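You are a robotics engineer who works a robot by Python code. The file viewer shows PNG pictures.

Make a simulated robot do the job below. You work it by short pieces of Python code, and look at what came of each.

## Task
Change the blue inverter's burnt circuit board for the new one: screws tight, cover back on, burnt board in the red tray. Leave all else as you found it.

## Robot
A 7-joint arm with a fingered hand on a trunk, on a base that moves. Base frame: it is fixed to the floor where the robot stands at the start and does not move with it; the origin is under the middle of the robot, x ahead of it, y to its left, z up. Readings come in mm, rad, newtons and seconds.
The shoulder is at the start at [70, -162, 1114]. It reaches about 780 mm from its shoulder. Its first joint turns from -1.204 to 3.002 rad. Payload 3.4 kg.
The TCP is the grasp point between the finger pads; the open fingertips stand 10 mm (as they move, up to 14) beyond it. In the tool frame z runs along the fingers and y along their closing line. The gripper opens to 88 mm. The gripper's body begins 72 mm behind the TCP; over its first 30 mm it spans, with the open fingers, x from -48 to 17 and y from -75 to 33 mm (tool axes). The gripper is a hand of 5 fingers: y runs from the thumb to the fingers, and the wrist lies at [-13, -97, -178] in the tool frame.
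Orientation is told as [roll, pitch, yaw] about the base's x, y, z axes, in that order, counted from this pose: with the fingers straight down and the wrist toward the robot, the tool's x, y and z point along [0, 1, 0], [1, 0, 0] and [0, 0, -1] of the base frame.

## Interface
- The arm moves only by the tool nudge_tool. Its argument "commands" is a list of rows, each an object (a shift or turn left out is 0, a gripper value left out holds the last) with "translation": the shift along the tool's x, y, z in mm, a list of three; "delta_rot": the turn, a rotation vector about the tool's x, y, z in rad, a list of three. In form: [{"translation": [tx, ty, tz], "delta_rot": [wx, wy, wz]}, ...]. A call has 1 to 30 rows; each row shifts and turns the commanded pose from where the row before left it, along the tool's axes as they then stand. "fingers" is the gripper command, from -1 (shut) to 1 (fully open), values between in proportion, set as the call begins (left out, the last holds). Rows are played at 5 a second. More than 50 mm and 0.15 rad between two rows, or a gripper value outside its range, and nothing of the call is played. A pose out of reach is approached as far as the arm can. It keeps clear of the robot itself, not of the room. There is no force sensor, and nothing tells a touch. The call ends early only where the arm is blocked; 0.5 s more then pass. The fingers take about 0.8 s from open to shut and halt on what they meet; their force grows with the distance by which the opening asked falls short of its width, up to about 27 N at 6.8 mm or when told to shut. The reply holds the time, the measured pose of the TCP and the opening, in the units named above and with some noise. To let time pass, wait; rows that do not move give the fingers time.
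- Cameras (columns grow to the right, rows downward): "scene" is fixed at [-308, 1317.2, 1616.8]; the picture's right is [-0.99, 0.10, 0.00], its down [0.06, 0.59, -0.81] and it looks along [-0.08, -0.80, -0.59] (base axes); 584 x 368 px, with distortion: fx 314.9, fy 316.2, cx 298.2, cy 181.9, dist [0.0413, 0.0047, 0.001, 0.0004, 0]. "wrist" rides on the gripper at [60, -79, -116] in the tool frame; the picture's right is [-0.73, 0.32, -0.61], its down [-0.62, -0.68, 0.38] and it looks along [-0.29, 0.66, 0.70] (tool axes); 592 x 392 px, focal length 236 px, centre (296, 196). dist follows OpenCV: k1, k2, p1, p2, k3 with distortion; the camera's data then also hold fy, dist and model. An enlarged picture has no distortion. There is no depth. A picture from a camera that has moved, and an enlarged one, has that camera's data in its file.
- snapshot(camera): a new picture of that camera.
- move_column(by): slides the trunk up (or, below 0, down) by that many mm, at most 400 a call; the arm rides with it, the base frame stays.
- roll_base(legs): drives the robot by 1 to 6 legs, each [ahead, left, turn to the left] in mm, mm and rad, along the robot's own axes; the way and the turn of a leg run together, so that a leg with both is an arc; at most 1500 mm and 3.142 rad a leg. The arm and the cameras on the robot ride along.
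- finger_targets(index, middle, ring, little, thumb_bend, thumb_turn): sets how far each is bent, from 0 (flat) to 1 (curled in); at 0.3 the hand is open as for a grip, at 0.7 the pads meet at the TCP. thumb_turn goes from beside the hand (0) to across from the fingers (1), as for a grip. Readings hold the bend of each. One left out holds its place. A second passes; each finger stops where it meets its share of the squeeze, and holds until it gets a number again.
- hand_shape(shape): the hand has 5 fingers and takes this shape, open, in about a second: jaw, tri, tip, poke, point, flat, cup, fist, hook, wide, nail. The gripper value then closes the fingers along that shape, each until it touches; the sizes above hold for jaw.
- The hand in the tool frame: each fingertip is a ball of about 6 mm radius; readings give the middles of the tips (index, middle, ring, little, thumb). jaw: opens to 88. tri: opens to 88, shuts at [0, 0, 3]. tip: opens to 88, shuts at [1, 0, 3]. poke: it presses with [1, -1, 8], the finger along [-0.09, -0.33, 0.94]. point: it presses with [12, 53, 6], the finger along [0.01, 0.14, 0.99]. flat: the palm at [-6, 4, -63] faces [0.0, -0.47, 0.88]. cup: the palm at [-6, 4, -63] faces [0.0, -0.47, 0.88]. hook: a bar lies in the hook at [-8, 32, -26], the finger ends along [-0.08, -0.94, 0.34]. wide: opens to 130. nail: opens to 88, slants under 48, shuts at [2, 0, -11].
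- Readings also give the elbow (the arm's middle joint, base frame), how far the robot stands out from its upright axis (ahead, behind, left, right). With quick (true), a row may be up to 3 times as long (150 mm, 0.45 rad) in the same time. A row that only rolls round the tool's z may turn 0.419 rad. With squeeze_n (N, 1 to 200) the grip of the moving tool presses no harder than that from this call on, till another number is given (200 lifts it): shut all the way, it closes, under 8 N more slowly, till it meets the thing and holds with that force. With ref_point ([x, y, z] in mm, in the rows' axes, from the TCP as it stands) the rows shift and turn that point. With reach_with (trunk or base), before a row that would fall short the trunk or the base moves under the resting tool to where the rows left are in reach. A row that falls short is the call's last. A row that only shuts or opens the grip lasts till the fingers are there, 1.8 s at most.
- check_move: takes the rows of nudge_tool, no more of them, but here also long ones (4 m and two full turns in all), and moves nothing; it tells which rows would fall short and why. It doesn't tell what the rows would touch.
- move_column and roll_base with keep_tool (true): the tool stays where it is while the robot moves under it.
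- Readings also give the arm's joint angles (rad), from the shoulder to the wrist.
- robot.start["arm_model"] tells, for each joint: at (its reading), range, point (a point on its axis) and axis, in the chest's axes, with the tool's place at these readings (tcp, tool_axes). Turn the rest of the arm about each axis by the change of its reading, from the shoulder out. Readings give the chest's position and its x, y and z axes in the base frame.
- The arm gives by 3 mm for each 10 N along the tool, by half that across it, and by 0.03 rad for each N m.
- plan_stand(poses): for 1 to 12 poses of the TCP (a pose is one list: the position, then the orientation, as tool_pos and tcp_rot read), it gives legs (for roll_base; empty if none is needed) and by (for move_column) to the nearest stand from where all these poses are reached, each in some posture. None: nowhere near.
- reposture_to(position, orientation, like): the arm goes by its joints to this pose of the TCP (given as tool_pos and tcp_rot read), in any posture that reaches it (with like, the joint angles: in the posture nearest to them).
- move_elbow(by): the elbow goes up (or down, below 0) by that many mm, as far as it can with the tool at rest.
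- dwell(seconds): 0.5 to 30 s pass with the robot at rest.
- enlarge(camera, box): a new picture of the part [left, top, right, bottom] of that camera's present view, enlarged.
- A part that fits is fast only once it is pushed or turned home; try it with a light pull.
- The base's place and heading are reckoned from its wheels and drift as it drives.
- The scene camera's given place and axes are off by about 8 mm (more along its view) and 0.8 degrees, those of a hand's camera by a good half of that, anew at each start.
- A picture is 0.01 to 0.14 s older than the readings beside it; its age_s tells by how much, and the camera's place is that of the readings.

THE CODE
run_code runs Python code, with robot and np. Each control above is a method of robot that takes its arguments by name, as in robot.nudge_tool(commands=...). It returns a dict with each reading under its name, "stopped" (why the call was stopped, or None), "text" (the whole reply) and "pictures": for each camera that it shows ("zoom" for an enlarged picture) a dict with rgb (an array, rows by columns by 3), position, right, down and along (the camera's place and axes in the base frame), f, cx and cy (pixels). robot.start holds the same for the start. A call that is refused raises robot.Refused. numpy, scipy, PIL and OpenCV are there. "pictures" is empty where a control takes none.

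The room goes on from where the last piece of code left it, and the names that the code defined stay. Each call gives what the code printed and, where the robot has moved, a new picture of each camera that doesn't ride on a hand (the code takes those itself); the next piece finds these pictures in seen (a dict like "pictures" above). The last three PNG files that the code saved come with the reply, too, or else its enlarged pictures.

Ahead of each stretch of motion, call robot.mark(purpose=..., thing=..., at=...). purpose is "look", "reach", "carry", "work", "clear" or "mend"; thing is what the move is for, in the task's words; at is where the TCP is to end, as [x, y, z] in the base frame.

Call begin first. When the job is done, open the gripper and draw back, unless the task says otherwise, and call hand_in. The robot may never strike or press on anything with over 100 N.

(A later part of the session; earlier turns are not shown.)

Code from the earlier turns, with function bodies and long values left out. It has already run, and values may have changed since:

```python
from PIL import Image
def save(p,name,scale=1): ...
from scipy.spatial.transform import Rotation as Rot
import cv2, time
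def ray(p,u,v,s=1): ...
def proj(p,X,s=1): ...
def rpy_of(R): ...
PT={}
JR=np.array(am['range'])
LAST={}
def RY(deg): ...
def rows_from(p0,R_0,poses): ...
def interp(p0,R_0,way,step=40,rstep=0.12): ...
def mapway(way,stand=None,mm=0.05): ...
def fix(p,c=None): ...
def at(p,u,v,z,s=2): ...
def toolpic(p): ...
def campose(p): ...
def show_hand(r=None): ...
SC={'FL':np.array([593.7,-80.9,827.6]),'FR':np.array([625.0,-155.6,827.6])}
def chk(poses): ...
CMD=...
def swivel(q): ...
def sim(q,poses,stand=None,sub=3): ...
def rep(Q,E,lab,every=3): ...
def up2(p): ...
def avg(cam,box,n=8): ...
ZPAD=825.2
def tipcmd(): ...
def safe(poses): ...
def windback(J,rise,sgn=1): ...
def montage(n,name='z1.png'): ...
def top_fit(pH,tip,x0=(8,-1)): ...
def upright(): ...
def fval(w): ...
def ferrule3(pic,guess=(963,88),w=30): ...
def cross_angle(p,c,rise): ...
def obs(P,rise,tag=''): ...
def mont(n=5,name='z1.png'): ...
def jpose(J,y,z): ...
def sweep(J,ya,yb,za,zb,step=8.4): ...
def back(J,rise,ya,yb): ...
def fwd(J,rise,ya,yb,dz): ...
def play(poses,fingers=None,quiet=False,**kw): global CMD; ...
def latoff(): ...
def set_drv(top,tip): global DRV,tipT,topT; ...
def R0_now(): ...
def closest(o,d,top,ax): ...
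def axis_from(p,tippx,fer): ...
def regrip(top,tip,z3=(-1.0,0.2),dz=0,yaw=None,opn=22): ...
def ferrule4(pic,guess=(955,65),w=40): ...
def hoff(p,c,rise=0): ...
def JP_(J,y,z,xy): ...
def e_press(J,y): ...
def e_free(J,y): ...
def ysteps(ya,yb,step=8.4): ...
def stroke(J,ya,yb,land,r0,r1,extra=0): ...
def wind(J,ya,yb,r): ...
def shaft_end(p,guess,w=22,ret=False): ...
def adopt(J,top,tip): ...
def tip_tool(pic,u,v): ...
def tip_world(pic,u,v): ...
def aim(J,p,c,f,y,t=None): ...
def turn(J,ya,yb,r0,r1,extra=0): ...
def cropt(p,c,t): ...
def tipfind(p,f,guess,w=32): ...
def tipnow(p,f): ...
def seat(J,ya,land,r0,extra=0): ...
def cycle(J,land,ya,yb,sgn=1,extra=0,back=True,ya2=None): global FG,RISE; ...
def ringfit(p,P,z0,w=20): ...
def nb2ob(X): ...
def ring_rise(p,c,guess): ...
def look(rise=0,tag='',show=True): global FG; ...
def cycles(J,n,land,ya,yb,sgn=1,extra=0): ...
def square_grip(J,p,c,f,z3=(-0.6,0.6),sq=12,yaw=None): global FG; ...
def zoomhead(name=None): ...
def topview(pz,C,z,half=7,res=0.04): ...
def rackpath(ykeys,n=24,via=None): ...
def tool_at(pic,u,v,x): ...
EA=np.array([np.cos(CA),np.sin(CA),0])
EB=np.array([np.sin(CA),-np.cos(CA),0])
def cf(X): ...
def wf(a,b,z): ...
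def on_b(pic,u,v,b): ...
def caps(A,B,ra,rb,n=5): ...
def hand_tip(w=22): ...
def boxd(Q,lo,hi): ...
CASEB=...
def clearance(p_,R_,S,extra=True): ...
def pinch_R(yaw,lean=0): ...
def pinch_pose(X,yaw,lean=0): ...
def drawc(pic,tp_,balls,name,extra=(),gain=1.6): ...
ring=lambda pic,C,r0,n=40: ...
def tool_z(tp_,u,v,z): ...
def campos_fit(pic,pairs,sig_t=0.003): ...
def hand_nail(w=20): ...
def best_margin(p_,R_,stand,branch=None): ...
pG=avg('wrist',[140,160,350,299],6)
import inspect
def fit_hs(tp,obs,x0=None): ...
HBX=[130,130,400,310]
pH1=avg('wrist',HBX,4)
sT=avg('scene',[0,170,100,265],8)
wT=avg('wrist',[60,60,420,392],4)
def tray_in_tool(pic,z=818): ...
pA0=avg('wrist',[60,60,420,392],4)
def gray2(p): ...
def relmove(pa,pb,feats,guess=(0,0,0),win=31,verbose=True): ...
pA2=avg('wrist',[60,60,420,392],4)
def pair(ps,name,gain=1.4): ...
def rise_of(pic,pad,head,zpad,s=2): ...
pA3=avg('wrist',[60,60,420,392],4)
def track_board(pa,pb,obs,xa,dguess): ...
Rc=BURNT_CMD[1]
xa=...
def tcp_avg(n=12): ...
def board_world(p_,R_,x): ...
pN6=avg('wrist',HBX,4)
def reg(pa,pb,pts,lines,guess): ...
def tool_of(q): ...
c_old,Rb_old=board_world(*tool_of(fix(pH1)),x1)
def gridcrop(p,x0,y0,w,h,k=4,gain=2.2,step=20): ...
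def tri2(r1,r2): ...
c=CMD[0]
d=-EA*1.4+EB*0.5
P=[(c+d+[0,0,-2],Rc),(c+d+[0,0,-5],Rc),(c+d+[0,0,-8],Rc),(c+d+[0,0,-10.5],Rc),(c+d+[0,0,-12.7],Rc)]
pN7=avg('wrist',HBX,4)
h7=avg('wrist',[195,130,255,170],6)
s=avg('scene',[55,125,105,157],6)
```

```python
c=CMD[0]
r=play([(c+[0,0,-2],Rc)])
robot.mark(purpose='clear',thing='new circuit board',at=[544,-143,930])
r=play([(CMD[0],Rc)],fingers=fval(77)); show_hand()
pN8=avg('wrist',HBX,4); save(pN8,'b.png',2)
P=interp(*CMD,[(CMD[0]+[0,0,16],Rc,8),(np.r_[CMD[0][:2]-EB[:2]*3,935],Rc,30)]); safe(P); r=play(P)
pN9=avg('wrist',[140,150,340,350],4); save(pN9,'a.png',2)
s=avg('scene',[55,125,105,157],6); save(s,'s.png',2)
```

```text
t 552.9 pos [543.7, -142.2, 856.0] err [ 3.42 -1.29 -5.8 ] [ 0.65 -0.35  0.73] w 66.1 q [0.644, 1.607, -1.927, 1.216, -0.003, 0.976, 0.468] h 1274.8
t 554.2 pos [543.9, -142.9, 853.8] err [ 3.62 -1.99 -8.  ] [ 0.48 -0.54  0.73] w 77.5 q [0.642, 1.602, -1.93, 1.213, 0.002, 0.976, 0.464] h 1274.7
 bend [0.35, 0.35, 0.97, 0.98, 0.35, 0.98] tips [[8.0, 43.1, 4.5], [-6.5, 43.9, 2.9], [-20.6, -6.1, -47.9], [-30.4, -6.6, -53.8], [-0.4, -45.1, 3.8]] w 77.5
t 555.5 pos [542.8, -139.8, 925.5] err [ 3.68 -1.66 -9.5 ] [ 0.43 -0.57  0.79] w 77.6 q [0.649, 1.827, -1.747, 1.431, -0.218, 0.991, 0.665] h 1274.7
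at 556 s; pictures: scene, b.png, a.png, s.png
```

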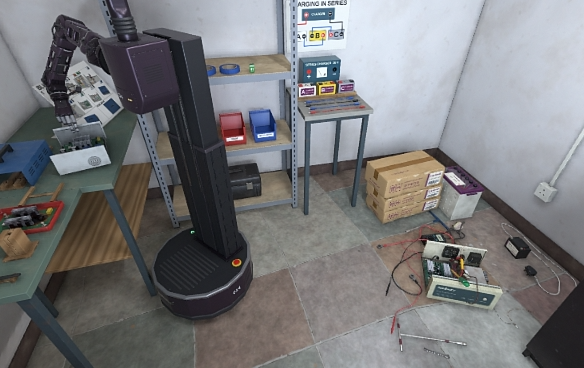

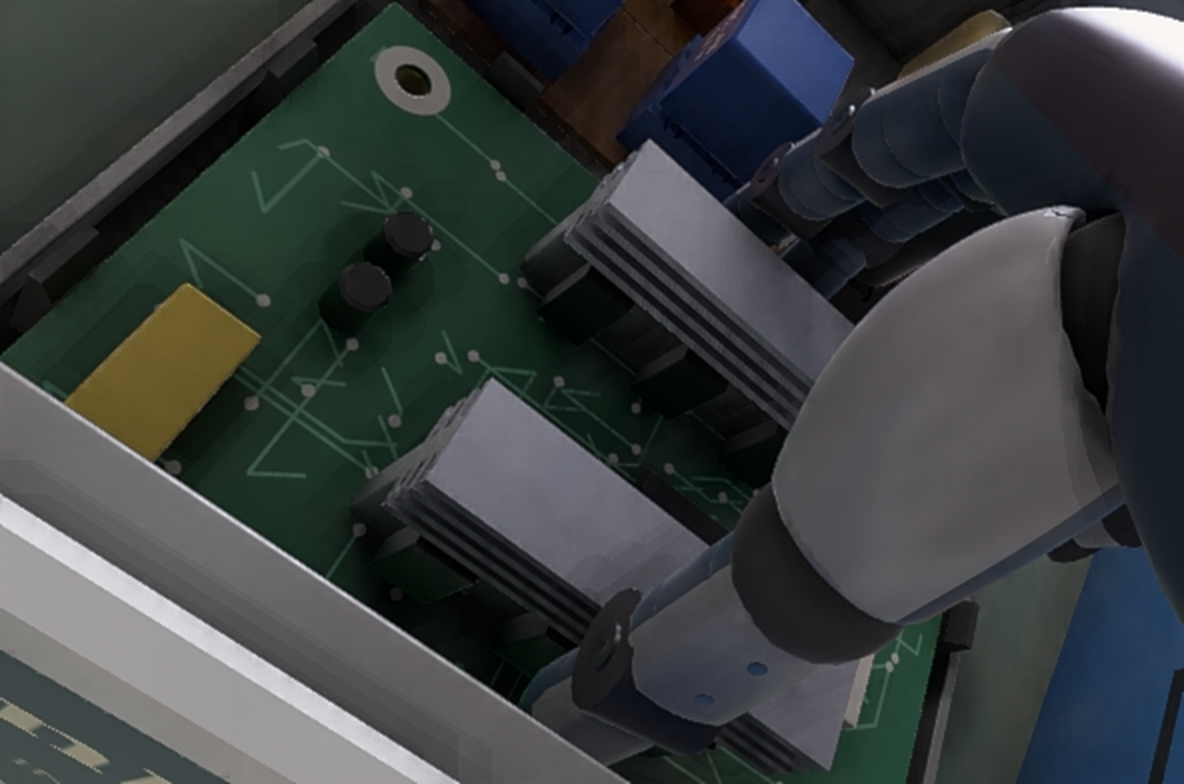

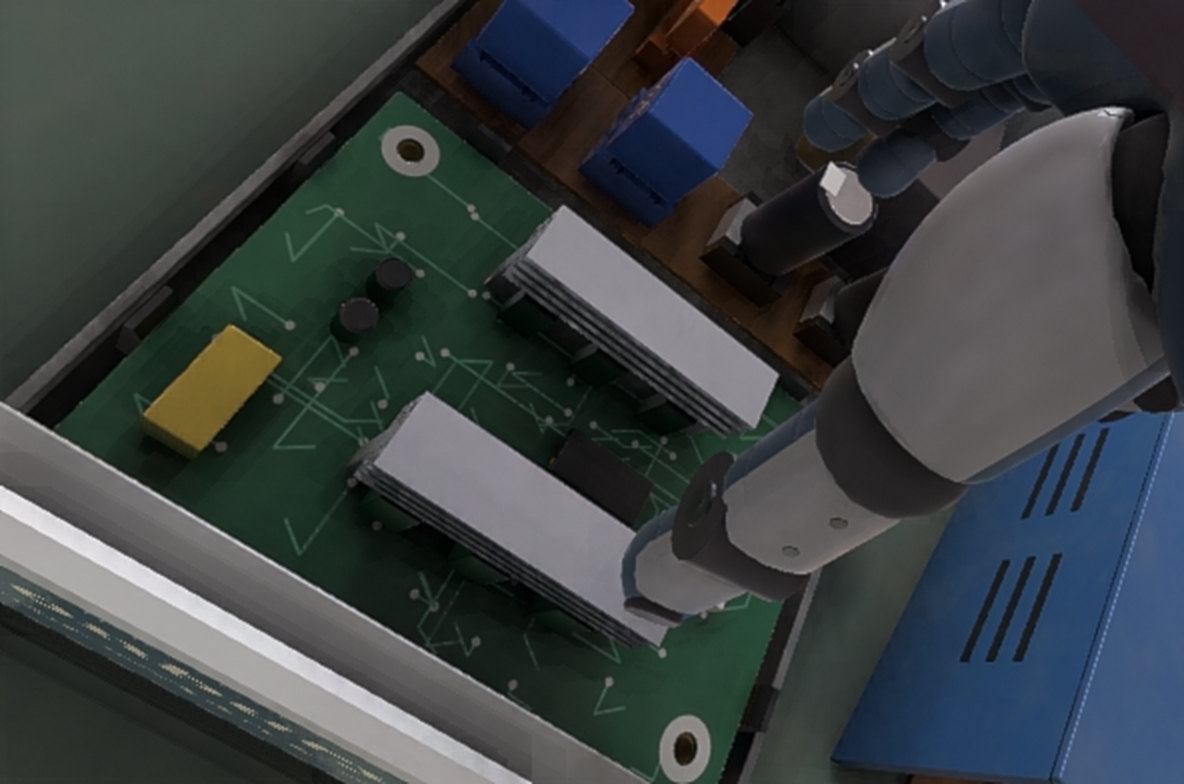

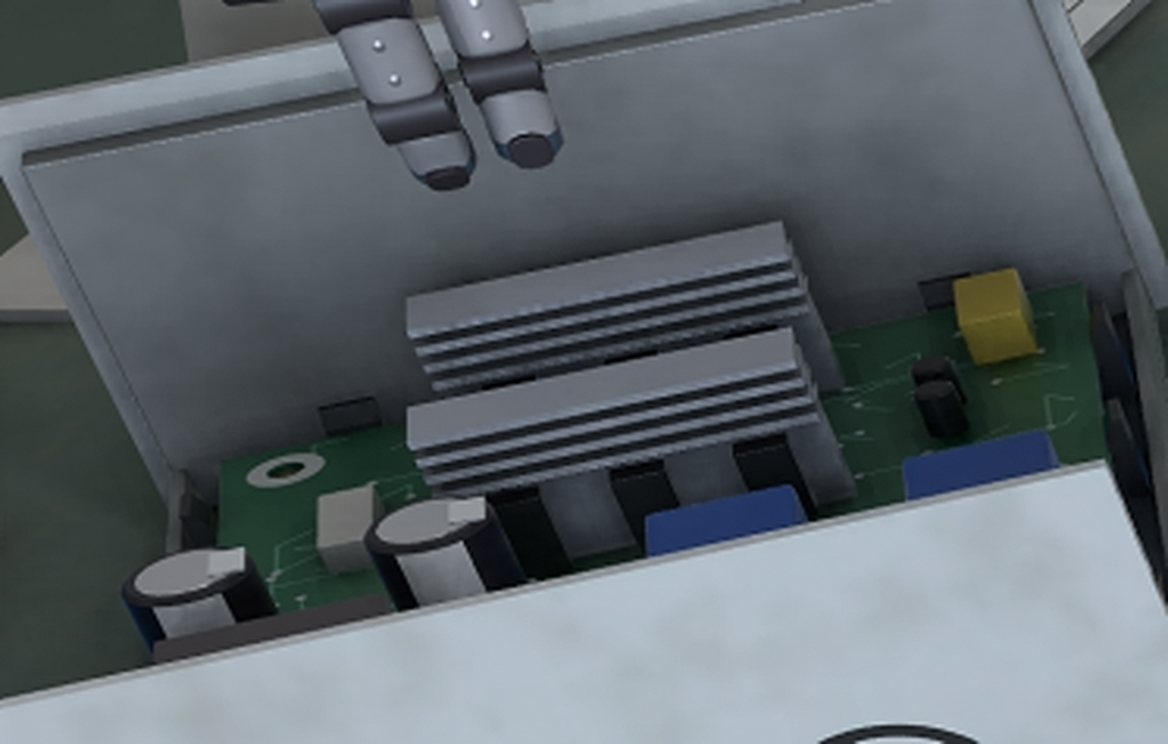

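```python
f9=fix(pN9); w0=robot.snapshot(camera='wrist')['pictures']['wrist']
zs=[]
for k in ('NL','FR'):
    u,v=proj(fix(w0),np.r_[SC[k][:2],ZPAD]); zs.append(avg('wrist',[int(u-12),int(v-8),int(u+12),int(v+8)],6))
pair(zs,'b.png',2.0)
for n,(u,v) in [('NL',(410,151)),('FR',(685,748))]: print(n,cf(at(pN9,u,v,ZPAD)))
x9=fit_hs(toolpic(pN9),{'1NL':(563,204),'1FL':(780,373),'1FR':(754,429),'2NL':(427,391),'2NR':(371,462),'2FR':(660,646),'pNL':(410,151),'pFR':(685,748),'cNL':(399,90)},np.array([0,0,66,0,0,0.]))
board_world(*campose(pN9),x9)
# burnt board in the tray
xT=fit_hs(toolpic(pA3),{'1NL':(653,239),'2NL':(567,368),'2FR':(749,573),'pNL':(525,207),'cNL':(517,166),'cNR':(254,406),'cFR':(759,715),'pFR':(743,657)})
pm=np.mean([campose(pA3)[0],campose(pA2)[0],[541.4,354.9,836.5],[541.6,355.1,836.7]],0); Rm=campose(pA3)[1]
Rb=Rm@Rot.from_rotvec(xT[3:]).as_matrix(); cT=pm+Rm@xT[:3]+Rb@[0,0,34.8]; print(cT,np.degrees(rpy_of(Rb)))
print([ (k,PT[k]) for k in ('blockbase','rk_FL','rk_FR','rk_bNR','o_top','g_top')])
for (u,v),z in [((599,97),806),((668,35),806),((712,207),806),((641,100),806),((706,167),806)]: print(at(pA3,u,v,z))
print([tri2(ray(fix(wT),*a,2),ray(fix(pA0),*b,2)) for a,b in [((725,12),(738,-8)),((793,88),(808,62))]], tri2(ray(fix(wT),769,127,2),ray(fix(sT),164,445,2)))
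```

```text
NL [-137.4     1.31  825.2 ]
FR [ -0.01  81.54 825.2 ]
board in tool [ 1.43 -4.08 65.5 ] [0.14 0.55 0.28] res [-0.1  0.4 -1.1  0.8  1.  -0.9 -1.1 -0.7  1.4  0.9 -0.9 -0.4 -0.1 -0.6  0.6  0.6  0.3 -0.1]
board centre [-68.72  41.37 825.25] rpy [ -0.18  -0.08 113.03]
board in tool [ 1.49  0.94 -4.32] [-0.07  0.83 -0.17] res [-0.8  0.6  1.2 -0.8 -1.4  1.1  1.1  1.3 -0.7 -1.2 -0.3 -0.1  0.8  0.6  0.3 -1.5]
[540.29 355.07 806.27] [-0.14 -0.28 98.25]
[('blockbase', array([452.68, 458.75, 806.34])), ('rk_FL', array([723.7 , 481.73, 871.88])), ('rk_FR', array([785.72, 302.29, 870.42])), ('rk_bNR', array([719.75, 279.95, 802.31])), ('o_top', array([ 707.3 ,  420.17, 1027.12])), ('g_top', array([736.51, 343.67, 998.  ]))]
[446.94 454.46 806.  ]
[436.89 530.08 806.  ]
[512.05 463.73 806.  ]
[456.75 475.76 806.  ]
[497.39 480.41 806.  ]
[(array([441.77, 578.01, 852.13]), np.float64(1.1269267790785136)), (array([495.9 , 488.72, 894.02]), np.float64(1.6208518805719274))] (array([487.56, 461.59, 877.05]), np.float64(34.86968349559431))
at 556 s; pictures: b.png
```

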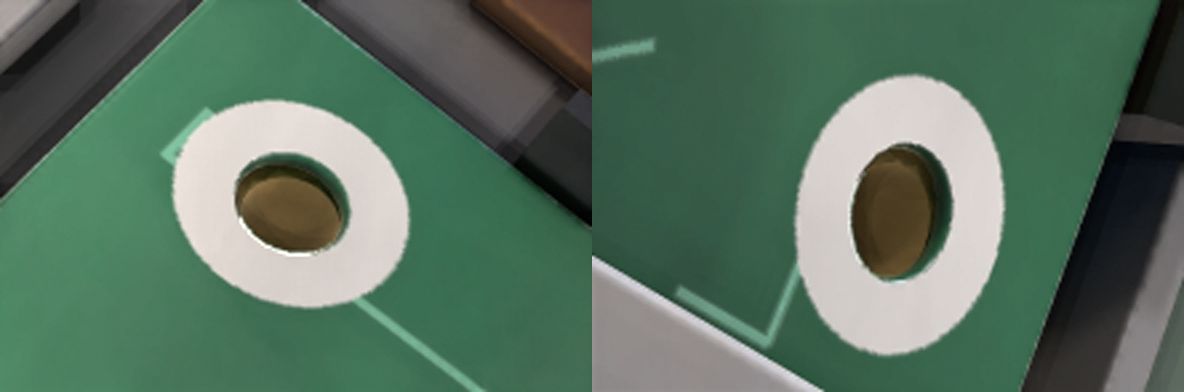

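```python
PIN=np.array([1.6,-0.3,2.5])
yT=np.radians(8.25); EAt=np.array([np.cos(yT),np.sin(yT),0]); EBt=np.array([np.sin(yT),-np.cos(yT),0]); ZT=806.5
Ot=np.r_[cT[:2],0]+68.5*EAt-40.75*EBt
def tf(X): X=np.array(X,float)-Ot; return np.stack([X@EAt,X@EBt,X[...,2]],-1)
def twf(a,b,z): return Ot+EAt*a+EBt*b+[0,0,z]
TS={'FL':twf(0,0,ZT),'FR':twf(0,81.5,ZT),'NL':twf(-137,0,ZT)}; print(TS)
dz=ZT-ZPAD
TRAYB={k:(np.array(CASEB[k][0])+[0,0,dz],np.array(CASEB[k][1])+[0,0,dz]) for k in ('hs1','hs2','conn','yel')}
TRAYB.update(board=((-150,-12,790),(12,94,ZT)),rimN=((-173,-37,800),(-166,117,822)),rimF=((31,-37,800),(38,117,822)),rimL=((-173,-37,800),(38,-29.5,822)),rimR=((-173,109,800),(38,117,822)))
for k,X in [('blk',[477,498,0]),('org',[708,421,0]),('grn',[735,341,0])]: print(k,tf(X))
TRAYB.update(block=((-135,-135,800),(-88,-85,895)),org=((80,-30,800),(140,30,1030)),grn=((105,65,800),(140,100,1000)))
def tclear(p_,R_,S,skip=()):
    W=p_+S[:,:3]@R_.T; Q=tf(W); out={k:(boxd(Q,*b)-S[:,3]).min() for k,b in TRAYB.items() if k!='board'}
    for k,X in TS.items():
        if k not in skip: out['s'+k]=(boxd(tf(W),tf(X)-[5,5,0],tf(X)+[5,5,14.5])-S[:,3]).min()
    return sorted([(round(float(v),1),k) for k,v in out.items()])
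S22=hand_tip(22)
for k in TS:
    print(k)
    for yaw in range(-25,196,15):
        print('  ',yaw,tclear(*pinch_pose(TS[k]+[0,0,12.3],yaw),S22,(k,))[:2],'| lean35',tclear(*pinch_pose(TS[k]+[0,0,12.3],yaw,35),S22,(k,))[:2])
```

```text
{'FL': array([602.23, 405.23, 806.5 ]), 'FR': array([613.92, 324.57, 806.5 ]), 'NL': array([466.65, 385.57, 806.5 ])}
blk [-110.62 -109.78    0.  ]
org [106.94  -0.43   0.  ]
grn [122.18  82.61   0.  ]
FL
   -25 [(8.4, 'rimF'), (11.8, 'hs1')] | lean35 [(4.3, 'rimF'), (9.1, 'rimL')]
   -10 [(6.3, 'rimF'), (7.6, 'hs1')] | lean35 [(3.7, 'rimF'), (11.5, 'rimL')]
   5 [(5.4, 'rimF'), (5.5, 'hs1')] | lean35 [(-14.6, 'block'), (4.4, 'rimF')]
   20 [(5.7, 'rimF'), (6.2, 'hs1')] | lean35 [(-24.0, 'block'), (6.1, 'rimF')]
   35 [(7.3, 'rimF'), (8.3, 'hs1')] | lean35 [(-9.6, 'block'), (2.5, 'hs1')]
   50 [(8.9, 'conn'), (10.1, 'rimF')] | lean35 [(-0.6, 'hs1'), (4.8, 'rimL')]
   65 [(6.7, 'conn'), (7.0, 'rimL')] | lean35 [(0.4, 'hs1'), (3.1, 'rimL')]
   80 [(4.9, 'rimL'), (6.4, 'conn')] | lean35 [(2.6, 'rimL'), (3.1, 'hs1')]
   95 [(4.0, 'rimL'), (8.6, 'conn')] | lean35 [(3.0, 'rimL'), (5.3, 'conn')]
   110 [(4.3, 'rimL'), (12.3, 'conn')] | lean35 [(4.7, 'rimL'), (7.1, 'conn')]
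   125 [(0.7, 'org'), (3.4, 'grn')] | lean35 [(7.3, 'rimL'), (9.2, 'hs1')]
   140 [(-17.9, 'org'), (-15.2, 'grn')] | lean35 [(1.4, 'hs1'), (10.9, 'rimL')]
   155 [(-39.8, 'org'), (-15.9, 'grn')] | lean35 [(-5.8, 'hs1'), (12.1, 'rimF')]
   170 [(-45.0, 'org'), (4.3, 'grn')] | lean35 [(-5.2, 'hs1'), (0.3, 'grn')]
   185 [(-45.0, 'org'), (-1.1, 'grn')] | lean35 [(-31.4, 'grn'), (-1.8, 'hs1')]
FR
   -25 [(7.9, 'hs2'), (8.4, 'rimF')] | lean35 [(4.3, 'rimF'), (13.4, 'rimR')]
   -10 [(6.0, 'hs2'), (6.3, 'rimF')] | lean35 [(3.7, 'rimF'), (10.1, 'hs2')]
   5 [(5.4, 'rimF'), (6.6, 'hs2')] | lean35 [(4.4, 'rimF'), (6.0, 'hs2')]
   20 [(5.7, 'rimF'), (10.1, 'hs2')] | lean35 [(2.2, 'hs2'), (6.1, 'rimF')]
   35 [(7.3, 'rimF'), (12.2, 'rimR')] | lean35 [(-0.0, 'hs2'), (8.8, 'rimF')]
   50 [(8.7, 'rimR'), (10.1, 'rimF')] | lean35 [(1.8, 'hs2'), (12.4, 'rimF')]
   65 [(6.2, 'rimR'), (13.9, 'rimF')] | lean35 [(7.1, 'hs2'), (8.8, 'rimR')]
   80 [(4.8, 'rimR'), (18.5, 'rimF')] | lean35 [(5.9, 'rimR'), (13.4, 'hs2')]
   95 [(4.4, 'rimR'), (20.8, 'conn')] | lean35 [(4.2, 'rimR'), (5.4, 'hs2')]
   110 [(5.0, 'rimR'), (19.7, 'conn')] | lean35 [(0.9, 'hs2'), (3.5, 'rimR')]
   125 [(6.7, 'rimR'), (13.6, 'hs2')] | lean35 [(-3.8, 'hs2'), (3.9, 'rimR')]
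   140 [(7.4, 'grn'), (8.5, 'hs2')] | lean35 [(-5.7, 'hs2'), (5.5, 'rimR')]
   155 [(-17.5, 'grn'), (4.6, 'hs2')] | lean35 [(-0.9, 'hs2'), (7.6, 'rimR')]
   170 [(-36.4, 'grn'), (2.3, 'hs2')] | lean35 [(0.4, 'hs2'), (9.1, 'rimF')]
   185 [(-37.4, 'grn'), (-2.6, 'org')] | lean35 [(6.5, 'hs2'), (7.2, 'rimF')]
NL
   -25 [(3.7, 'hs1'), (7.5, 'rimN')] | lean35 [(-8.3, 'block'), (-4.5, 'hs1')]
   -10 [(1.4, 'hs1'), (6.0, 'rimN')] | lean35 [(-1.5, 'hs1'), (7.3, 'rimN')]
   5 [(-0.7, 'hs1'), (5.6, 'rimN')] | lean35 [(3.2, 'hs1'), (5.5, 'rimN')]
   20 [(-2.0, 'hs1'), (6.3, 'rimN')] | lean35 [(4.8, 'rimN'), (10.3, 'hs1')]
   35 [(0.0, 'hs1'), (8.0, 'rimN')] | lean35 [(5.2, 'rimN'), (7.2, 'rimL')]
   50 [(0.2, 'hs1'), (10.2, 'rimL')] | lean35 [(4.8, 'rimL'), (6.8, 'rimN')]
   65 [(1.7, 'hs1'), (7.0, 'rimL')] | lean35 [(3.1, 'rimL'), (8.7, 'rimN')]
   80 [(3.6, 'hs1'), (4.9, 'rimL')] | lean35 [(2.6, 'rimL'), (11.1, 'rimN')]
   95 [(4.0, 'rimL'), (4.6, 'hs1')] | lean35 [(3.0, 'rimL'), (14.6, 'rimN')]
   110 [(4.3, 'rimL'), (7.9, 'hs1')] | lean35 [(4.7, 'rimL'), (10.3, 'rimN')]
   125 [(5.9, 'rimL'), (13.2, 'hs1')] | lean35 [(6.8, 'rimN'), (7.3, 'rimL')]
   140 [(8.7, 'rimL'), (9.7, 'rimN')] | lean35 [(4.4, 'rimN'), (10.9, 'rimL')]
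   155 [(6.6, 'rimN'), (6.9, 'hs1')] | lean35 [(2.7, 'rimN'), (13.1, 'hs1')]
   170 [(4.4, 'rimN'), (5.0, 'hs1')] | lean35 [(2.2, 'rimN'), (9.1, 'hs1')]
   185 [(3.5, 'rimN'), (4.7, 'hs1')] | lean35 [(2.6, 'rimN'), (5.0, 'hs1')]
at 556 s; pictures: none, as the robot has not moved
```

```python
S16=hand_tip(17)
def cclear(p_,R_,S): return [c for c in clearance(p_,R_,S) if c[1] not in('board','bench')]
for k in ('FL','NL','FR'):
    print(k); X=np.r_[SC[k][:2],ZPAD+9.5]
    for yaw in range(-90,260,15):
        print('  ',yaw,cclear(*pinch_pose(X,yaw),S16)[:2],'| lean20',cclear(*pinch_pose(X,yaw,20),S16)[:1],'| lean35',cclear(*pinch_pose(X,yaw,35),S16)[:1],'| lean-20',cclear(*pinch_pose(X,yaw,-20),S16)[:1])
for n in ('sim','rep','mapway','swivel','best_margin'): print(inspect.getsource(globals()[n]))
```

```text
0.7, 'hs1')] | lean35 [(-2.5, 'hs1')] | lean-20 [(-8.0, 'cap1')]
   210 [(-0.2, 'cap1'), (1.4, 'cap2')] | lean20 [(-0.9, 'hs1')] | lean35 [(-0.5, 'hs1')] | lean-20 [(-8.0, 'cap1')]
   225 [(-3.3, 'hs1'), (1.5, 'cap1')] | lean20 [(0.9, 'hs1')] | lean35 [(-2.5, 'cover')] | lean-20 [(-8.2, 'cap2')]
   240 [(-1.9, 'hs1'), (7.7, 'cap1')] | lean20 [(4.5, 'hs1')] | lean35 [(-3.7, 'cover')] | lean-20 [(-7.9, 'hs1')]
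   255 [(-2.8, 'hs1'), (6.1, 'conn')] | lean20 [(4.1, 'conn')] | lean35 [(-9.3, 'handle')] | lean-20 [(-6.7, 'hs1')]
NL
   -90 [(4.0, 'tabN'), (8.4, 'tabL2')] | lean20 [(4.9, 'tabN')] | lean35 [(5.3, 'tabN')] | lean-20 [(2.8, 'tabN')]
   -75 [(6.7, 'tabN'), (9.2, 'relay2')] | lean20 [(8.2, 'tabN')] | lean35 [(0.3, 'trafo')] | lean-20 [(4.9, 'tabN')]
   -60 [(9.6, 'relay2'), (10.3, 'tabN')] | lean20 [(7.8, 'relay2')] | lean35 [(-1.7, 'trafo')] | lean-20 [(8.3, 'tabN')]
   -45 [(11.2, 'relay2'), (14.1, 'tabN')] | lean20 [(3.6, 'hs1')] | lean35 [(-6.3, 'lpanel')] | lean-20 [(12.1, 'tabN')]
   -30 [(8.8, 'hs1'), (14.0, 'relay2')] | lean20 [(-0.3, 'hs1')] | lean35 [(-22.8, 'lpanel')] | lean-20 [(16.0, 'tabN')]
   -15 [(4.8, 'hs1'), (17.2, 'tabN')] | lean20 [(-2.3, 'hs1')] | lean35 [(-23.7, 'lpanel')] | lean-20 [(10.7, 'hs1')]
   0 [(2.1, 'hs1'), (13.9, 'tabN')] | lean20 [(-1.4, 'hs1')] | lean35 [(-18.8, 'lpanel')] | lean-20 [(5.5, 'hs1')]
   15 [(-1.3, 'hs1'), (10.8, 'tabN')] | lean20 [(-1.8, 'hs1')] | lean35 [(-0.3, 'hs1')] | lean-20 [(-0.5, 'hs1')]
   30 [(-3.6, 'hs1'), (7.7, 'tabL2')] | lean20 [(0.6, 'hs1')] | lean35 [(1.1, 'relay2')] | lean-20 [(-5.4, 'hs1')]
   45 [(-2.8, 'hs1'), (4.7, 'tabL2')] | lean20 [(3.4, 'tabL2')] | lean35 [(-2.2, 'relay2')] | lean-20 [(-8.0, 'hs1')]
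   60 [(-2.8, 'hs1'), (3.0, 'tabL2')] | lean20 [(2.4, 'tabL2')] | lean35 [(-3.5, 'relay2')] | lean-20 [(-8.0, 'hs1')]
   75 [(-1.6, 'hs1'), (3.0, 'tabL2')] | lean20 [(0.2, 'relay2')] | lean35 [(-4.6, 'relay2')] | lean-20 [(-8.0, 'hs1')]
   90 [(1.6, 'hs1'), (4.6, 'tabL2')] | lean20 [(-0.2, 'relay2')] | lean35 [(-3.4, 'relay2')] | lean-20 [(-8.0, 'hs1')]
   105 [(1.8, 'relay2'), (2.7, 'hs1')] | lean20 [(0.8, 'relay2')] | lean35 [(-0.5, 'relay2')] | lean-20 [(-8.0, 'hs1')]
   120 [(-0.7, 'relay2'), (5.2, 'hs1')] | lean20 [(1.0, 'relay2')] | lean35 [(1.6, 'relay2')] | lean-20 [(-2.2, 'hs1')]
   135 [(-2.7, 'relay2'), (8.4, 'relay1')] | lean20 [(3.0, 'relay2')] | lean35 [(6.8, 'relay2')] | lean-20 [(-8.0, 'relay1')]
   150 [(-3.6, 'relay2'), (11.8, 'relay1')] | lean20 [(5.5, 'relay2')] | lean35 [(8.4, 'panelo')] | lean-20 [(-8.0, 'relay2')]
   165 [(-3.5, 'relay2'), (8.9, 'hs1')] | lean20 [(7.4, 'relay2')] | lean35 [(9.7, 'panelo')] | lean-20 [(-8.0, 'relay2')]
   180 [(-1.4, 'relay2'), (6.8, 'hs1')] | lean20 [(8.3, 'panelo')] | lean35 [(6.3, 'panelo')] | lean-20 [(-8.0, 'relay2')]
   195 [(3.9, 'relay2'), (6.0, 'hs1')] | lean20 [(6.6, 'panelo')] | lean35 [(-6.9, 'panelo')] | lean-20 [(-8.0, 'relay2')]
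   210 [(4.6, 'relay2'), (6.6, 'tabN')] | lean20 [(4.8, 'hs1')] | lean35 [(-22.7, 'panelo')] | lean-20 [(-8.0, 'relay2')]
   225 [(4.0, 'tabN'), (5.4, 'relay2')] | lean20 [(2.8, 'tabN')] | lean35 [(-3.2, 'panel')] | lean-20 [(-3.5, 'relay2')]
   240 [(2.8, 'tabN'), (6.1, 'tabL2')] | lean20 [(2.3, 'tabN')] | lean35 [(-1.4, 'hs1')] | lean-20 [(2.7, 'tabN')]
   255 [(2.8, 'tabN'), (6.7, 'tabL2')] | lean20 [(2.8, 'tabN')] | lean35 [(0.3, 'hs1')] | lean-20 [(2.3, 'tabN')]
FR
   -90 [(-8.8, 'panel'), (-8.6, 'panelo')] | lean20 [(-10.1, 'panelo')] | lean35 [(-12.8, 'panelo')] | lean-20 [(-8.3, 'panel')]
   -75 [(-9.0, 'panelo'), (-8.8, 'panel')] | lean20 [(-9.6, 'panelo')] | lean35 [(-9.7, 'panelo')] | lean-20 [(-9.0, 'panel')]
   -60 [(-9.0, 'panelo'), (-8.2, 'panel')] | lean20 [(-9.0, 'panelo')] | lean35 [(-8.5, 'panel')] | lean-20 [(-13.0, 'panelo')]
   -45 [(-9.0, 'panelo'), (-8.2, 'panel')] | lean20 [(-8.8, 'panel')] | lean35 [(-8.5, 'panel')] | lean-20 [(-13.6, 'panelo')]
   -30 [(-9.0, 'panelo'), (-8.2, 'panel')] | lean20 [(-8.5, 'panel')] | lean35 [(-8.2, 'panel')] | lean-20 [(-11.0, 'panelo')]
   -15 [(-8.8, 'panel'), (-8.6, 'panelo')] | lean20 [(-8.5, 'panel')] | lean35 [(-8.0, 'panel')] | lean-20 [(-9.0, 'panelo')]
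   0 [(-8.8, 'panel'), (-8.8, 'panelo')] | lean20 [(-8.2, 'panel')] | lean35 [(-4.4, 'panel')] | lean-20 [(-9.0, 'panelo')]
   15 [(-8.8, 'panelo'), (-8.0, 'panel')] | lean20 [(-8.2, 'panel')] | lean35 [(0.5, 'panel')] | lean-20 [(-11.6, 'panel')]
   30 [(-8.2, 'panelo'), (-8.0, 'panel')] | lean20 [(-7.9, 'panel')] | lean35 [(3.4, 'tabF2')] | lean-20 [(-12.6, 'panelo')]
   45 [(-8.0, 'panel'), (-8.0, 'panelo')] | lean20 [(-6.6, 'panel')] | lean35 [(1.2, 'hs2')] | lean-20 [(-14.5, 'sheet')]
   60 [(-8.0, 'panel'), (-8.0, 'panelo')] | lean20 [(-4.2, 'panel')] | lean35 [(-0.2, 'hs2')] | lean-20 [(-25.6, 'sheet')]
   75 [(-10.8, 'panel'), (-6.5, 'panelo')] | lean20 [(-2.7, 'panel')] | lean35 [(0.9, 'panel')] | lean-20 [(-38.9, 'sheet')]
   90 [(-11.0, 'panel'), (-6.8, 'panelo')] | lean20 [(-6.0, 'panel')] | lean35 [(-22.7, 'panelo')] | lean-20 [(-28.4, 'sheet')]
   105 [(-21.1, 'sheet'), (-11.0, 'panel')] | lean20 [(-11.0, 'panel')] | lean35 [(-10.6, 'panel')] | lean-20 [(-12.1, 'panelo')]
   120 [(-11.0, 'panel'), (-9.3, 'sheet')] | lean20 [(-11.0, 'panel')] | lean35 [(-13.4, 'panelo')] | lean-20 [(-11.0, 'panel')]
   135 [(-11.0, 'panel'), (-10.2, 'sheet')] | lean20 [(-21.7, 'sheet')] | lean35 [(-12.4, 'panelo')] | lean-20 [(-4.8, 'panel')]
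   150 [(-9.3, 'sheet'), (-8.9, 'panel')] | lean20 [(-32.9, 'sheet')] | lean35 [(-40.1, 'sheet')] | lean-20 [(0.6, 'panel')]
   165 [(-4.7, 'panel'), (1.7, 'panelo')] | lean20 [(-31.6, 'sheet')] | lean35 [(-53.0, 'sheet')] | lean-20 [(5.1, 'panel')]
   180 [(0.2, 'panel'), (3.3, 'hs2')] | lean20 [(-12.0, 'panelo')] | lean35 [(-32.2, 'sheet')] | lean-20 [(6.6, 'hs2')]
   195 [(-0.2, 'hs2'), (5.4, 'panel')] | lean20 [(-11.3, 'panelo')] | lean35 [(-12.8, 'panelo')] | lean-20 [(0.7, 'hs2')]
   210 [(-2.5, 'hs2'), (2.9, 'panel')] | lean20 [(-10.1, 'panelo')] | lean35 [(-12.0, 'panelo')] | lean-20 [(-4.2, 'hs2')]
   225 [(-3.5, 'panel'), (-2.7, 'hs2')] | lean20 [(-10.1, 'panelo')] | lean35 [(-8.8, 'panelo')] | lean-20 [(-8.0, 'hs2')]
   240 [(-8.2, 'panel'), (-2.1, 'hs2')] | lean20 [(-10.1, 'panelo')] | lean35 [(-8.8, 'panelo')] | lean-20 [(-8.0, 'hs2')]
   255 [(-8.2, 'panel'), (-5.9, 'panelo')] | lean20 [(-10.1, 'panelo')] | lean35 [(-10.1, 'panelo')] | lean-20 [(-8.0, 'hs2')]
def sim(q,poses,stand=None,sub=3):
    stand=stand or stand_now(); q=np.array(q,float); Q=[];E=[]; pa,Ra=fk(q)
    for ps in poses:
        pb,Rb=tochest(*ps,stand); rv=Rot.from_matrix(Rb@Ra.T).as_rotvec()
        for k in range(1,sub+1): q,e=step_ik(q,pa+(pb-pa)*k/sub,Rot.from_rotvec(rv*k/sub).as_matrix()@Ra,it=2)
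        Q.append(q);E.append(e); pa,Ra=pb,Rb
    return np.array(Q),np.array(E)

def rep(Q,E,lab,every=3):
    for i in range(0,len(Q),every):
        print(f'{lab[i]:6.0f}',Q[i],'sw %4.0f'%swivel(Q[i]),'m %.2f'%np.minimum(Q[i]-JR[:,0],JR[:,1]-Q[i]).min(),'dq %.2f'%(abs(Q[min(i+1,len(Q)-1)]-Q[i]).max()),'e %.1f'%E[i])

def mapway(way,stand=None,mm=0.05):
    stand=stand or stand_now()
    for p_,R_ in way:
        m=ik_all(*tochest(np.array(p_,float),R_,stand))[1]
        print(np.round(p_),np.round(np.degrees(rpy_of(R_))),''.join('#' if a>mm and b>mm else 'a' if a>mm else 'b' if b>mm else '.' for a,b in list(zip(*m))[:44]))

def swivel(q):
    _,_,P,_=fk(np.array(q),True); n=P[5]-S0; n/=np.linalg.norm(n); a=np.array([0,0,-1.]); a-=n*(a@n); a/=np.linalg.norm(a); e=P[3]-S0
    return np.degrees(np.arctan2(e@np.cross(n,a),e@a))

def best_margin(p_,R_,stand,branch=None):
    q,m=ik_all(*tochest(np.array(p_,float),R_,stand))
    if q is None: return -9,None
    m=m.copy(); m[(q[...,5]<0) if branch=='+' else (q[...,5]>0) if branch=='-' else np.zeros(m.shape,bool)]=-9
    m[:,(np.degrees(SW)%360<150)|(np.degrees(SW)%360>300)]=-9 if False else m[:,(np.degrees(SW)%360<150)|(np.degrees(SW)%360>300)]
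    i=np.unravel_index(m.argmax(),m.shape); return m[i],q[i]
at 556 s; pictures: none, as the robot has not moved
```

```python
for k in ('FL',):
    X=np.r_[SC[k][:2],ZPAD+9.5]
    for yaw in range(10,70,8): print('  ',yaw,cclear(*pinch_pose(X,yaw),S16)[:3])
R42=RY(42)
ph,_=pinch_pose(TS['FL']+[0,0,12.3],42)
way=[(np.array([541,-125,975.]),RY(108),25),(np.array([555,40,985.]),RY(88),40),(np.array([580,260,950.]),RY(60),40),(ph+[-3,-12,75],RY(44),35),(ph+[0,0,36],R42,20)]
P=interp(*CMD,way); print(len(P)); chk(P)
Q,E=sim(LAST['joint angles'],P); rep(Q,E,np.arange(len(P)),3)
```

```text
10 [(5.8, 'tabF'), (7.7, 'hs1'), (9.7, 'tabL')]
   18 [(7.0, 'hs1'), (7.5, 'tabF'), (11.3, 'tabL')]
   26 [(7.1, 'hs1'), (9.4, 'tabF'), (13.0, 'tabL')]
   34 [(7.6, 'hs1'), (11.4, 'tabF'), (14.7, 'tabL')]
   42 [(8.5, 'hs1'), (13.4, 'conn'), (13.4, 'tabF')]
   50 [(9.8, 'hs1'), (11.6, 'conn'), (15.5, 'tabF')]
   58 [(9.9, 'conn'), (11.3, 'hs1'), (15.6, 'cap1')]
   66 [(8.4, 'conn'), (12.1, 'cap1'), (13.2, 'hs1')]
21
would fall short: row 15, 16, 17, 18, 19, 20, 21 (row 15: joint 1, 2 at its end (1 is at the shoulder); short by 26.0 mm and 0.052 rad; another posture of the arm reaches the last pose; with reach_with the robot looks for a place from which the rows are in reach)
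     0 [ 0.63  1.91 -1.67  1.53 -0.25  0.97  0.78] sw -147 m 0.44 dq 0.07 e 0.0
     3 [ 0.56  1.96 -1.47  1.78 -0.29  0.73  1.11] sw -140 m 0.60 dq 0.14 e 0.0
     6 [ 0.28  1.91 -1.08  1.99 -0.44  0.36  1.61] sw -135 m 0.52 dq 0.29 e 0.0
     9 [-0.69  2.05 -0.18  2.05 -0.5  -0.11  2.14] sw -143 m 0.46 dq 0.18 e 0.0
    12 [-1.08  2.44  0.15  1.94 -0.14 -0.39  2.37] sw -152 m 0.07 dq 0.10 e 0.0
    15 [-1.13  2.55  0.3   1.85  0.33 -0.44  2.15] sw -148 m 0.02 dq 0.15 e 51.6
    18 [-1.13  2.55  0.38  1.83  0.58 -0.52  2.01] sw -144 m 0.02 dq 0.02 e 116.0
at 556 s; pictures: scene
```

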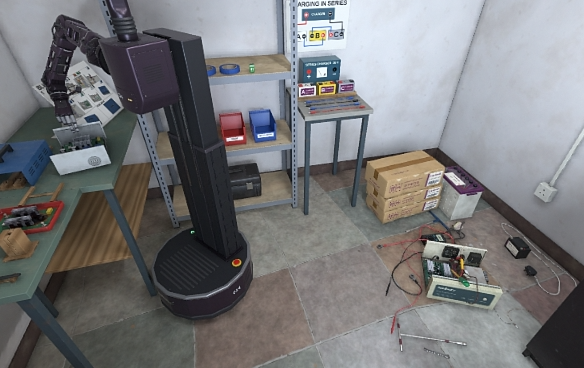

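```python
def trial(way,q=None,start=None,stand=None,every=3,show=True):
    P=interp(*(start or CMD),way); Q,E=sim(LAST['joint angles'] if q is None else q,P,stand)
    m=np.minimum(Q-JR[:,0],JR[:,1]-Q).min(); dq=np.abs(np.diff(Q,axis=0)).max()
    if show: rep(Q,E,np.arange(len(P)),every)
    print('n',len(P),'minmargin %.2f'%m,'maxdq %.2f'%dq,'maxE %.1f'%E.max(),'min|q6| %.2f'%np.abs(Q[:,5]).min(),'end',Q[-1],'sw %.0f'%swivel(Q[-1])); return P,Q
way=[(np.array([541,-125,975.]),RY(112),25),(np.array([550,60,975.]),RY(108),40),(np.array([570,230,935.]),RY(90),40),(np.array([590,340,900.]),RY(62),35),(ph+[0,-8,52],RY(46),25),(ph+[0,0,36],R42,20)]
P,Q=trial(way); chk(P)
print(JR)
```

```text
     0 [ 0.63  1.9  -1.66  1.52 -0.27  0.99  0.77] sw -147 m 0.42 dq 0.06 e 0.0
     3 [ 0.55  1.91 -1.41  1.75 -0.4   0.83  1.09] sw -137 m 0.58 dq 0.15 e 0.0
     6 [ 0.41  1.76 -1.04  1.89 -0.74  0.67  1.63] sw -123 m 0.63 dq 0.25 e 0.0
     9 [ 0.43  1.43 -0.85  1.88 -1.39  0.67  2.41] sw -101 m 0.59 dq 0.20 e 0.0
    12 [ 0.58  1.13 -0.88  1.78 -1.88  0.78  2.97] sw  -84 m 0.03 dq 0.44 e 0.0
    15 [ 0.33  0.48 -0.18  1.67 -2.5   1.26  2.98] sw  -33 m 0.02 dq 0.18 e 0.0
    18 [ 0.45  0.2   0.01  1.38 -2.84  1.19  2.98] sw  -12 m 0.02 dq 0.24 e 35.2
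n 21 minmargin 0.02 maxdq 0.44 maxE 96.5 min|q6| 0.63 end [ 0.69  0.2  -0.02  0.74 -2.84  0.8   2.98] sw -11
would fall short: row 19, 20, 21 (row 19: joint 5, 7 at its end (1 is at the shoulder); short by 11.0 mm and 0.052 rad; another posture of the arm reaches the last pose; with reach_with the robot looks for a place from which the rows are in reach)
[[-1.15  2.97]
 [-0.4   2.57]
 [-2.57  2.57]
 [ 0.03  2.51]
 [-2.86  2.86]
 [-1.41  1.41]
 [-3.    3.  ]]
at 556 s; pictures: scene
```

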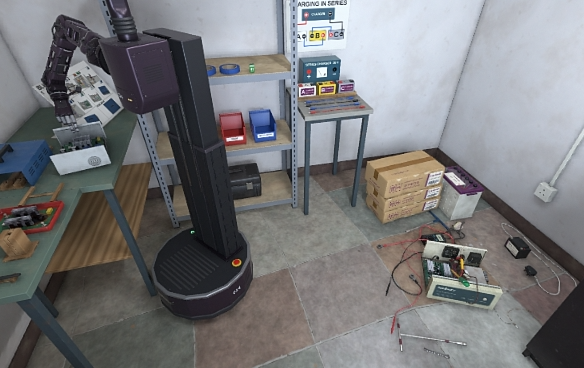

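```python
X=np.r_[SC['FL'][:2],ZPAD+9.5]
for yaw in range(66,130,8): print('  ',yaw,cclear(*pinch_pose(X,yaw),S16)[:3])
def pp(X,yaw,lean=0,up=0,d=(0,0)):
    p_,R_=pinch_pose(np.array(X,float)+[d[0],d[1],up],yaw,lean); return p_,R_
HT={k:TS[k]+[0,0,12.3] for k in TS}; HC={k:np.r_[SC[k][:2],ZPAD+9.5] for k in TS}
def W(x,y,z,yaw,lean=0,step=40): return (*pp((x,y,z),yaw,lean),step)
out1=[W(541,-125,972,112,0,25),W(550,60,972,108),W(575,260,930,102),(*pp(HT['FL'],98,0,70,(-3,-15)),35),(*pp(HT['FL'],98,0,0),20)]
P,Q=trial(out1,every=5); q1=Q[-1]; s1=P[-1]
back1=[(*pp(HT['FL'],98,0,50),20),W(590,260,925,100),W(585,100,955,98),W(590,-40,950,80),(*pp(HC['FL'],62,0,60),30),(*pp(HC['FL'],60,0,0),20)]
P,Q=trial(back1,q1,s1,every=3); q2=Q[-1]; s2=P[-1]
def chkway(way):
    r=robot.check_move(commands=rows_from(*CMD,[(w[0],w[1]) for w in way])); print(r['text'].split('\n')[0])
chkway(out1+back1)
```

```text
66 [(8.4, 'conn'), (12.1, 'cap1'), (13.2, 'hs1')]
   74 [(7.2, 'conn'), (8.9, 'cap1'), (15.3, 'hs1')]
   82 [(6.3, 'conn'), (6.5, 'cap1'), (16.5, 'tabF')]
   90 [(5.1, 'cap1'), (6.2, 'conn'), (14.7, 'tabF')]
   98 [(4.2, 'cap1'), (6.7, 'conn'), (13.0, 'tabF')]
   106 [(3.3, 'cap1'), (7.8, 'conn'), (11.2, 'tabL')]
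   114 [(1.5, 'cap1'), (9.2, 'tabL'), (9.3, 'conn')]
   122 [(0.5, 'cap1'), (7.3, 'tabL'), (8.4, 'tabF')]
     0 [ 0.63  1.9  -1.66  1.52 -0.27  0.99  0.77] sw -147 m 0.42 dq 0.06 e 0.0
     5 [ 0.46  1.82 -1.17  1.85 -0.6   0.7   1.42] sw -128 m 0.66 dq 0.21 e 0.0
    10 [ 0.55  1.29 -0.87  1.77 -1.4   0.83  2.31] sw  -92 m 0.58 dq 0.11 e 0.0
    15 [ 0.83  0.73 -0.97  1.25 -1.69  0.93  2.45] sw  -70 m 0.49 dq 0.18 e 0.0
    20 [ 0.88  0.39 -0.93  0.61 -1.6   0.84  2.04] sw  -61 m 0.57 dq 0.00 e 0.0
n 21 minmargin 0.41 maxdq 0.21 maxE 0.0 min|q6| 0.68 end [ 0.88  0.39 -0.93  0.61 -1.6   0.84  2.04] sw -61
     0 [ 0.88  0.44 -0.95  0.73 -1.63  0.86  2.14] sw  -63 m 0.56 dq 0.09 e 0.0
     3 [ 0.84  0.67 -0.97  1.13 -1.68  0.91  2.38] sw  -69 m 0.51 dq 0.17 e 0.0
     6 [ 0.68  1.05 -0.9   1.56 -1.56  0.9   2.43] sw  -81 m 0.51 dq 0.10 e 0.0
     9 [ 0.48  1.37 -0.83  1.73 -1.31  0.77  2.27] sw  -97 m 0.64 dq 0.14 e 0.0
    12 [ 0.3   1.7  -0.96  1.79 -0.75  0.54  1.8 ] sw -123 m 0.72 dq 0.24 e 0.0
    15 [ 0.54  1.86 -1.45  1.72 -0.17  0.5   1.3 ] sw -139 m 0.70 dq 0.13 e 0.0
    18 [ 0.86  1.8  -1.91  1.64  0.26  0.33  1.01] sw -145 m 0.66 dq 0.10 e 0.0
    21 [ 1.09  1.68 -2.24  1.53  0.59  0.35  0.7 ] sw -151 m 0.33 dq 0.17 e 0.0
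n 23 minmargin 0.23 maxdq 0.24 maxE 0.0 min|q6| 0.33 end [ 1.13  1.62 -2.34  1.49  0.77  0.39  0.56] sw -155
every row is in reach
at 556 s; pictures: scene
```

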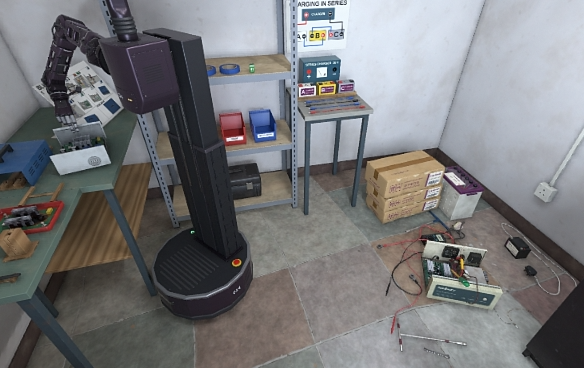

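```python
print('--- trip 2: NL hole')
for (ty,ly),(hy) in [((110,20),172),((98,0),202)]:
    out2=[(*pp(HC['FL'],62,0,110),30),W(585,100,960,100,ly/2),W(600,250,925,ty,ly),(*pp(HT['FR'],ty,ly,50),30),(*pp(HT['FR'],ty,ly,0),20)]
    P,Q=trial(out2,q2,s2,show=False); q3=Q[-1]; s3=P[-1]
    back2=[(*pp(HT['FR'],ty,ly,60),20),W(570,200,945,125,ly),W(500,20,965,150,ly),(*pp(HC['NL'],hy,ly,110),30),(*pp(HC['NL'],hy,ly,0),20)]
    P,Q=trial(back2,q3,s3,every=4); q4=Q[-1]; s4=P[-1]
    print(tclear(*s3,S22,('FR','FL'))[:3],cclear(*s4,S16)[:3])
print('--- trip 3: FR hole')
for ty in (95,120):
    out3=[(*pp(HC['NL'],hy,ly,120),30),W(490,60,965,150,15),W(470,280,925,ty,35),(*pp(HT['NL'],ty,35,50),30),(*pp(HT['NL'],ty,35,0),20)]
    P,Q=trial(out3,q4,s4,show=False); q5=Q[-1]; s5=P[-1]
    back3=[(*pp(HT['NL'],ty,35,60),20),W(520,220,945,100,35),W(590,50,975,80,35),(*pp(HC['FR'],35,35,130,(-5,10)),30),(*pp(HC['FR'],28,35,70),20),(*pp(HC['FR'],28,35,0),20)]
    P,Q=trial(back3,q5,s5,every=4)
for yaw in (20,24,28,32,36,40):
    print(yaw,[(l,cclear(*pinch_pose(HC['FR'],yaw,l),S16)[:2]) for l in (32,36,40,44)])
for yaw in (160,166,172,178,184):
    print(yaw,[(l,cclear(*pinch_pose(HC['FR'],yaw,l),S16)[:1]) for l in (0,-10,-20,-30)])
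mapway([pinch_pose(HC['FR'],y,l) for y,l in [(170,-20),(178,-12),(28,36)]])
```

```text
--- trip 2: NL hole
n 21 minmargin 0.02 maxdq 1.44 maxE 133.3 min|q6| 0.06 end [-1.13  2.55  0.06  1.78  1.77  0.39 -0.39] sw -162
     0 [-1.13  2.55  0.07  1.77  1.75  0.37 -0.37] sw -161 m 0.02 dq 0.04 e 115.0
     4 [-1.13  2.55 -0.04  1.76  1.5   0.5  -0.26] sw -167 m 0.02 dq 0.23 e 26.2
     8 [-0.89  2.32 -0.37  1.93  0.95  0.64 -0.3 ] sw -171 m 0.24 dq 0.13 e 0.0
    12 [-0.77  2.26 -0.79  1.93  0.61  0.88 -0.58] sw  173 m 0.31 dq 0.06 e 0.0
    16 [-0.82  2.14 -0.96  1.75  0.39  1.   -0.81] sw  163 m 0.33 dq 0.06 e 0.0
    20 [-1.    1.95 -0.75  1.58  0.25  0.95 -0.77] sw  167 m 0.15 dq 0.12 e 0.0
n 24 minmargin 0.02 maxdq 0.28 maxE 115.0 min|q6| 0.34 end [-1.13  1.65 -0.31  1.41 -0.22  0.94 -0.42] sw -171
[(4.4, 'rimR'), (9.0, 'hs2'), (19.8, 'conn')] [(9.3, 'relay2'), (10.0, 'panelo'), (12.1, 'hs1')]
n 21 minmargin 0.39 maxdq 0.32 maxE 0.0 min|q6| 0.32 end [ 0.66  0.6  -0.7   0.95 -1.72  0.93  2.1 ] sw -59
     0 [ 0.66  0.64 -0.71  1.04 -1.74  0.96  2.17] sw  -60 m 0.46 dq 0.08 e 0.0
     4 [ 0.59  0.9  -0.65  1.41 -1.58  1.15  2.13] sw  -68 m 0.26 dq 0.10 e 0.0
     8 [ 0.27  1.31 -0.52  1.73 -1.21  1.23  1.7 ] sw  -90 m 0.18 dq 0.17 e 0.0
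    12 [-0.01  1.79 -0.73  1.88 -0.8   1.05  0.96] sw -130 m 0.36 dq 0.11 e 0.0
    16 [-0.04  1.87 -0.88  1.9  -0.95  1.12  0.55] sw -141 m 0.30 dq 0.09 e 0.0
    20 [-0.09  1.87 -0.99  1.92 -1.18  1.05  0.31] sw -150 m 0.37 dq 0.06 e 0.0
    24 [-0.13  1.62 -0.94  1.74 -1.33  1.08  0.35] sw -144 m 0.33 dq 0.06 e 0.0
n 26 minmargin 0.15 maxdq 0.23 maxE 0.0 min|q6| 0.96 end [-0.13  1.55 -0.93  1.68 -1.37  1.1   0.35] sw -142
[(4.4, 'rimR'), (20.4, 'conn'), (21.2, 'rimF')] [(4.5, 'relay2'), (6.3, 'hs1'), (8.5, 'tabN')]
--- trip 3: FR hole
n 28 minmargin 0.02 maxdq 0.54 maxE 188.1 min|q6| 0.22 end [-1.13  2.55  0.33  2.22 -0.05 -0.87  1.52] sw -145
     0 [-1.13  2.55  0.34  2.23 -0.03 -0.87  1.5 ] sw -144 m 0.02 dq 0.03 e 171.4
     4 [-1.13  2.55  0.26  2.27 -0.15 -0.92  1.56] sw -148 m 0.02 dq 0.12 e 80.1
     8 [-1.09  2.35 -0.08  2.33 -0.56 -0.98  1.69] sw -161 m 0.06 dq 0.13 e 0.0
    12 [-0.66  2.18 -0.66  2.28 -0.8  -0.89  1.93] sw -171 m 0.24 dq 0.07 e 0.0
    16 [-0.57  2.13 -0.91  2.22 -0.64 -1.    2.12] sw -180 m 0.29 dq 0.06 e 0.0
    20 [-0.57  2.05 -0.99  2.07 -0.43 -0.97  2.26] sw  178 m 0.44 dq 0.05 e 0.0
    24 [-0.65  1.8  -0.78  1.9  -0.3  -0.95  2.07] sw -171 m 0.46 dq 0.08 e 0.0
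n 28 minmargin 0.02 maxdq 0.17 maxE 171.4 min|q6| 0.87 end [-0.64  1.55 -0.65  1.74 -0.32 -0.89  1.84] sw -157
n 25 minmargin 0.24 maxdq 0.50 maxE 0.0 min|q6| 0.44 end [ 0.25  0.51 -0.71  1.66 -2.62  0.67  2.31] sw -47
     0 [ 0.26  0.52 -0.7   1.73 -2.62  0.74  2.34] sw  -47 m 0.24 dq 0.07 e 0.0
     4 [ 0.13  0.7  -0.52  2.08 -2.66  0.92  2.54] sw  -52 m 0.20 dq 0.09 e 0.0
     8 [-0.36  1.   -0.05  2.33 -2.67  0.87  2.84] sw  -74 m 0.17 dq 0.19 e 0.0
    12 [-0.98  0.96  0.66  2.28 -2.47  0.7   2.8 ] sw  -86 m 0.17 dq 0.08 e 0.0
    16 [-0.99  0.71  0.82  2.22 -2.59  0.84  2.93] sw  -79 m 0.08 dq 0.04 e 0.0
    20 [-0.84  0.57  0.88  2.07 -2.71  0.96  2.98] sw  -68 m 0.02 dq 0.05 e 0.0
    24 [-0.71  0.51  0.78  1.89 -2.84  0.87  2.98] sw  -63 m 0.02 dq 0.06 e 10.0
n 28 minmargin 0.02 maxdq 0.20 maxE 30.1 min|q6| 0.70 end [-0.69  0.53  0.71  1.7  -2.84  0.7   2.98] sw -67
20 [(32, [(-0.5, 'panel'), (5.7, 'tabF2')]), (36, [(3.2, 'panel'), (5.3, 'tabF2')]), (40, [(4.8, 'tabF2'), (5.4, 'relay1')]), (44, [(-3.7, 'relay1'), (4.4, 'tabF2')])]
24 [(32, [(0.9, 'panel'), (4.8, 'tabF2')]), (36, [(4.4, 'tabF2'), (4.7, 'panel')]), (40, [(3.9, 'tabF2'), (5.4, 'relay1')]), (44, [(-3.7, 'relay1'), (3.5, 'tabF2')])]
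28 [(32, [(2.5, 'panel'), (4.0, 'tabF2')]), (36, [(3.6, 'tabF2'), (4.7, 'hs2')]), (40, [(3.2, 'tabF2'), (4.0, 'hs2')]), (44, [(-3.7, 'relay1'), (1.0, 'relay2')])]
32 [(32, [(2.6, 'panel'), (3.3, 'tabF2')]), (36, [(2.9, 'tabF2'), (3.6, 'hs2')]), (40, [(2.5, 'tabF2'), (2.6, 'hs2')]), (44, [(-3.3, 'relay1'), (-2.6, 'relay2')])]
36 [(32, [(2.7, 'panel'), (2.8, 'tabF2')]), (36, [(2.4, 'tabF2'), (2.7, 'hs2')]), (40, [(1.4, 'hs2'), (2.0, 'tabF2')]), (44, [(-1.5, 'relay2'), (0.2, 'hs2')])]
40 [(32, [(2.3, 'tabF2'), (2.6, 'hs2')]), (36, [(1.8, 'hs2'), (2.0, 'tabF2')]), (40, [(0.3, 'hs2'), (1.6, 'tabF2')]), (44, [(-1.0, 'hs2'), (1.2, 'tabF2')])]
160 [(0, [(-6.2, 'panel')]), (-10, [(0.8, 'panel')]), (-20, [(3.8, 'panel')]), (-30, [(0.4, 'cover')])]
166 [(0, [(-4.3, 'panel')]), (-10, [(3.1, 'panel')]), (-20, [(5.4, 'panel')]), (-30, [(2.8, 'cover')])]
172 [(0, [(-2.4, 'panel')]), (-10, [(5.0, 'panel')]), (-20, [(7.1, 'panel')]), (-30, [(5.2, 'conn')])]
178 [(0, [(-0.4, 'panel')]), (-10, [(5.6, 'hs2')]), (-20, [(7.3, 'hs2')]), (-30, [(4.2, 'conn')])]
184 [(0, [(1.5, 'panel')]), (-10, [(4.1, 'hs2')]), (-20, [(5.5, 'hs2')]), (-30, [(4.3, 'conn')])]
[ 624. -153.  837.] [ 20.   0. 170.] ............................................
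[ 624. -153.  837.] [ 12.   0. 178.] ............................................
[ 624. -155.  838.] [-36.   0.  28.] ....aaa..aaaaaaaaaaaaaaaaaaaaaaaaaaaaaaaaaaa
at 556 s; pictures: none, as the robot has not moved
```

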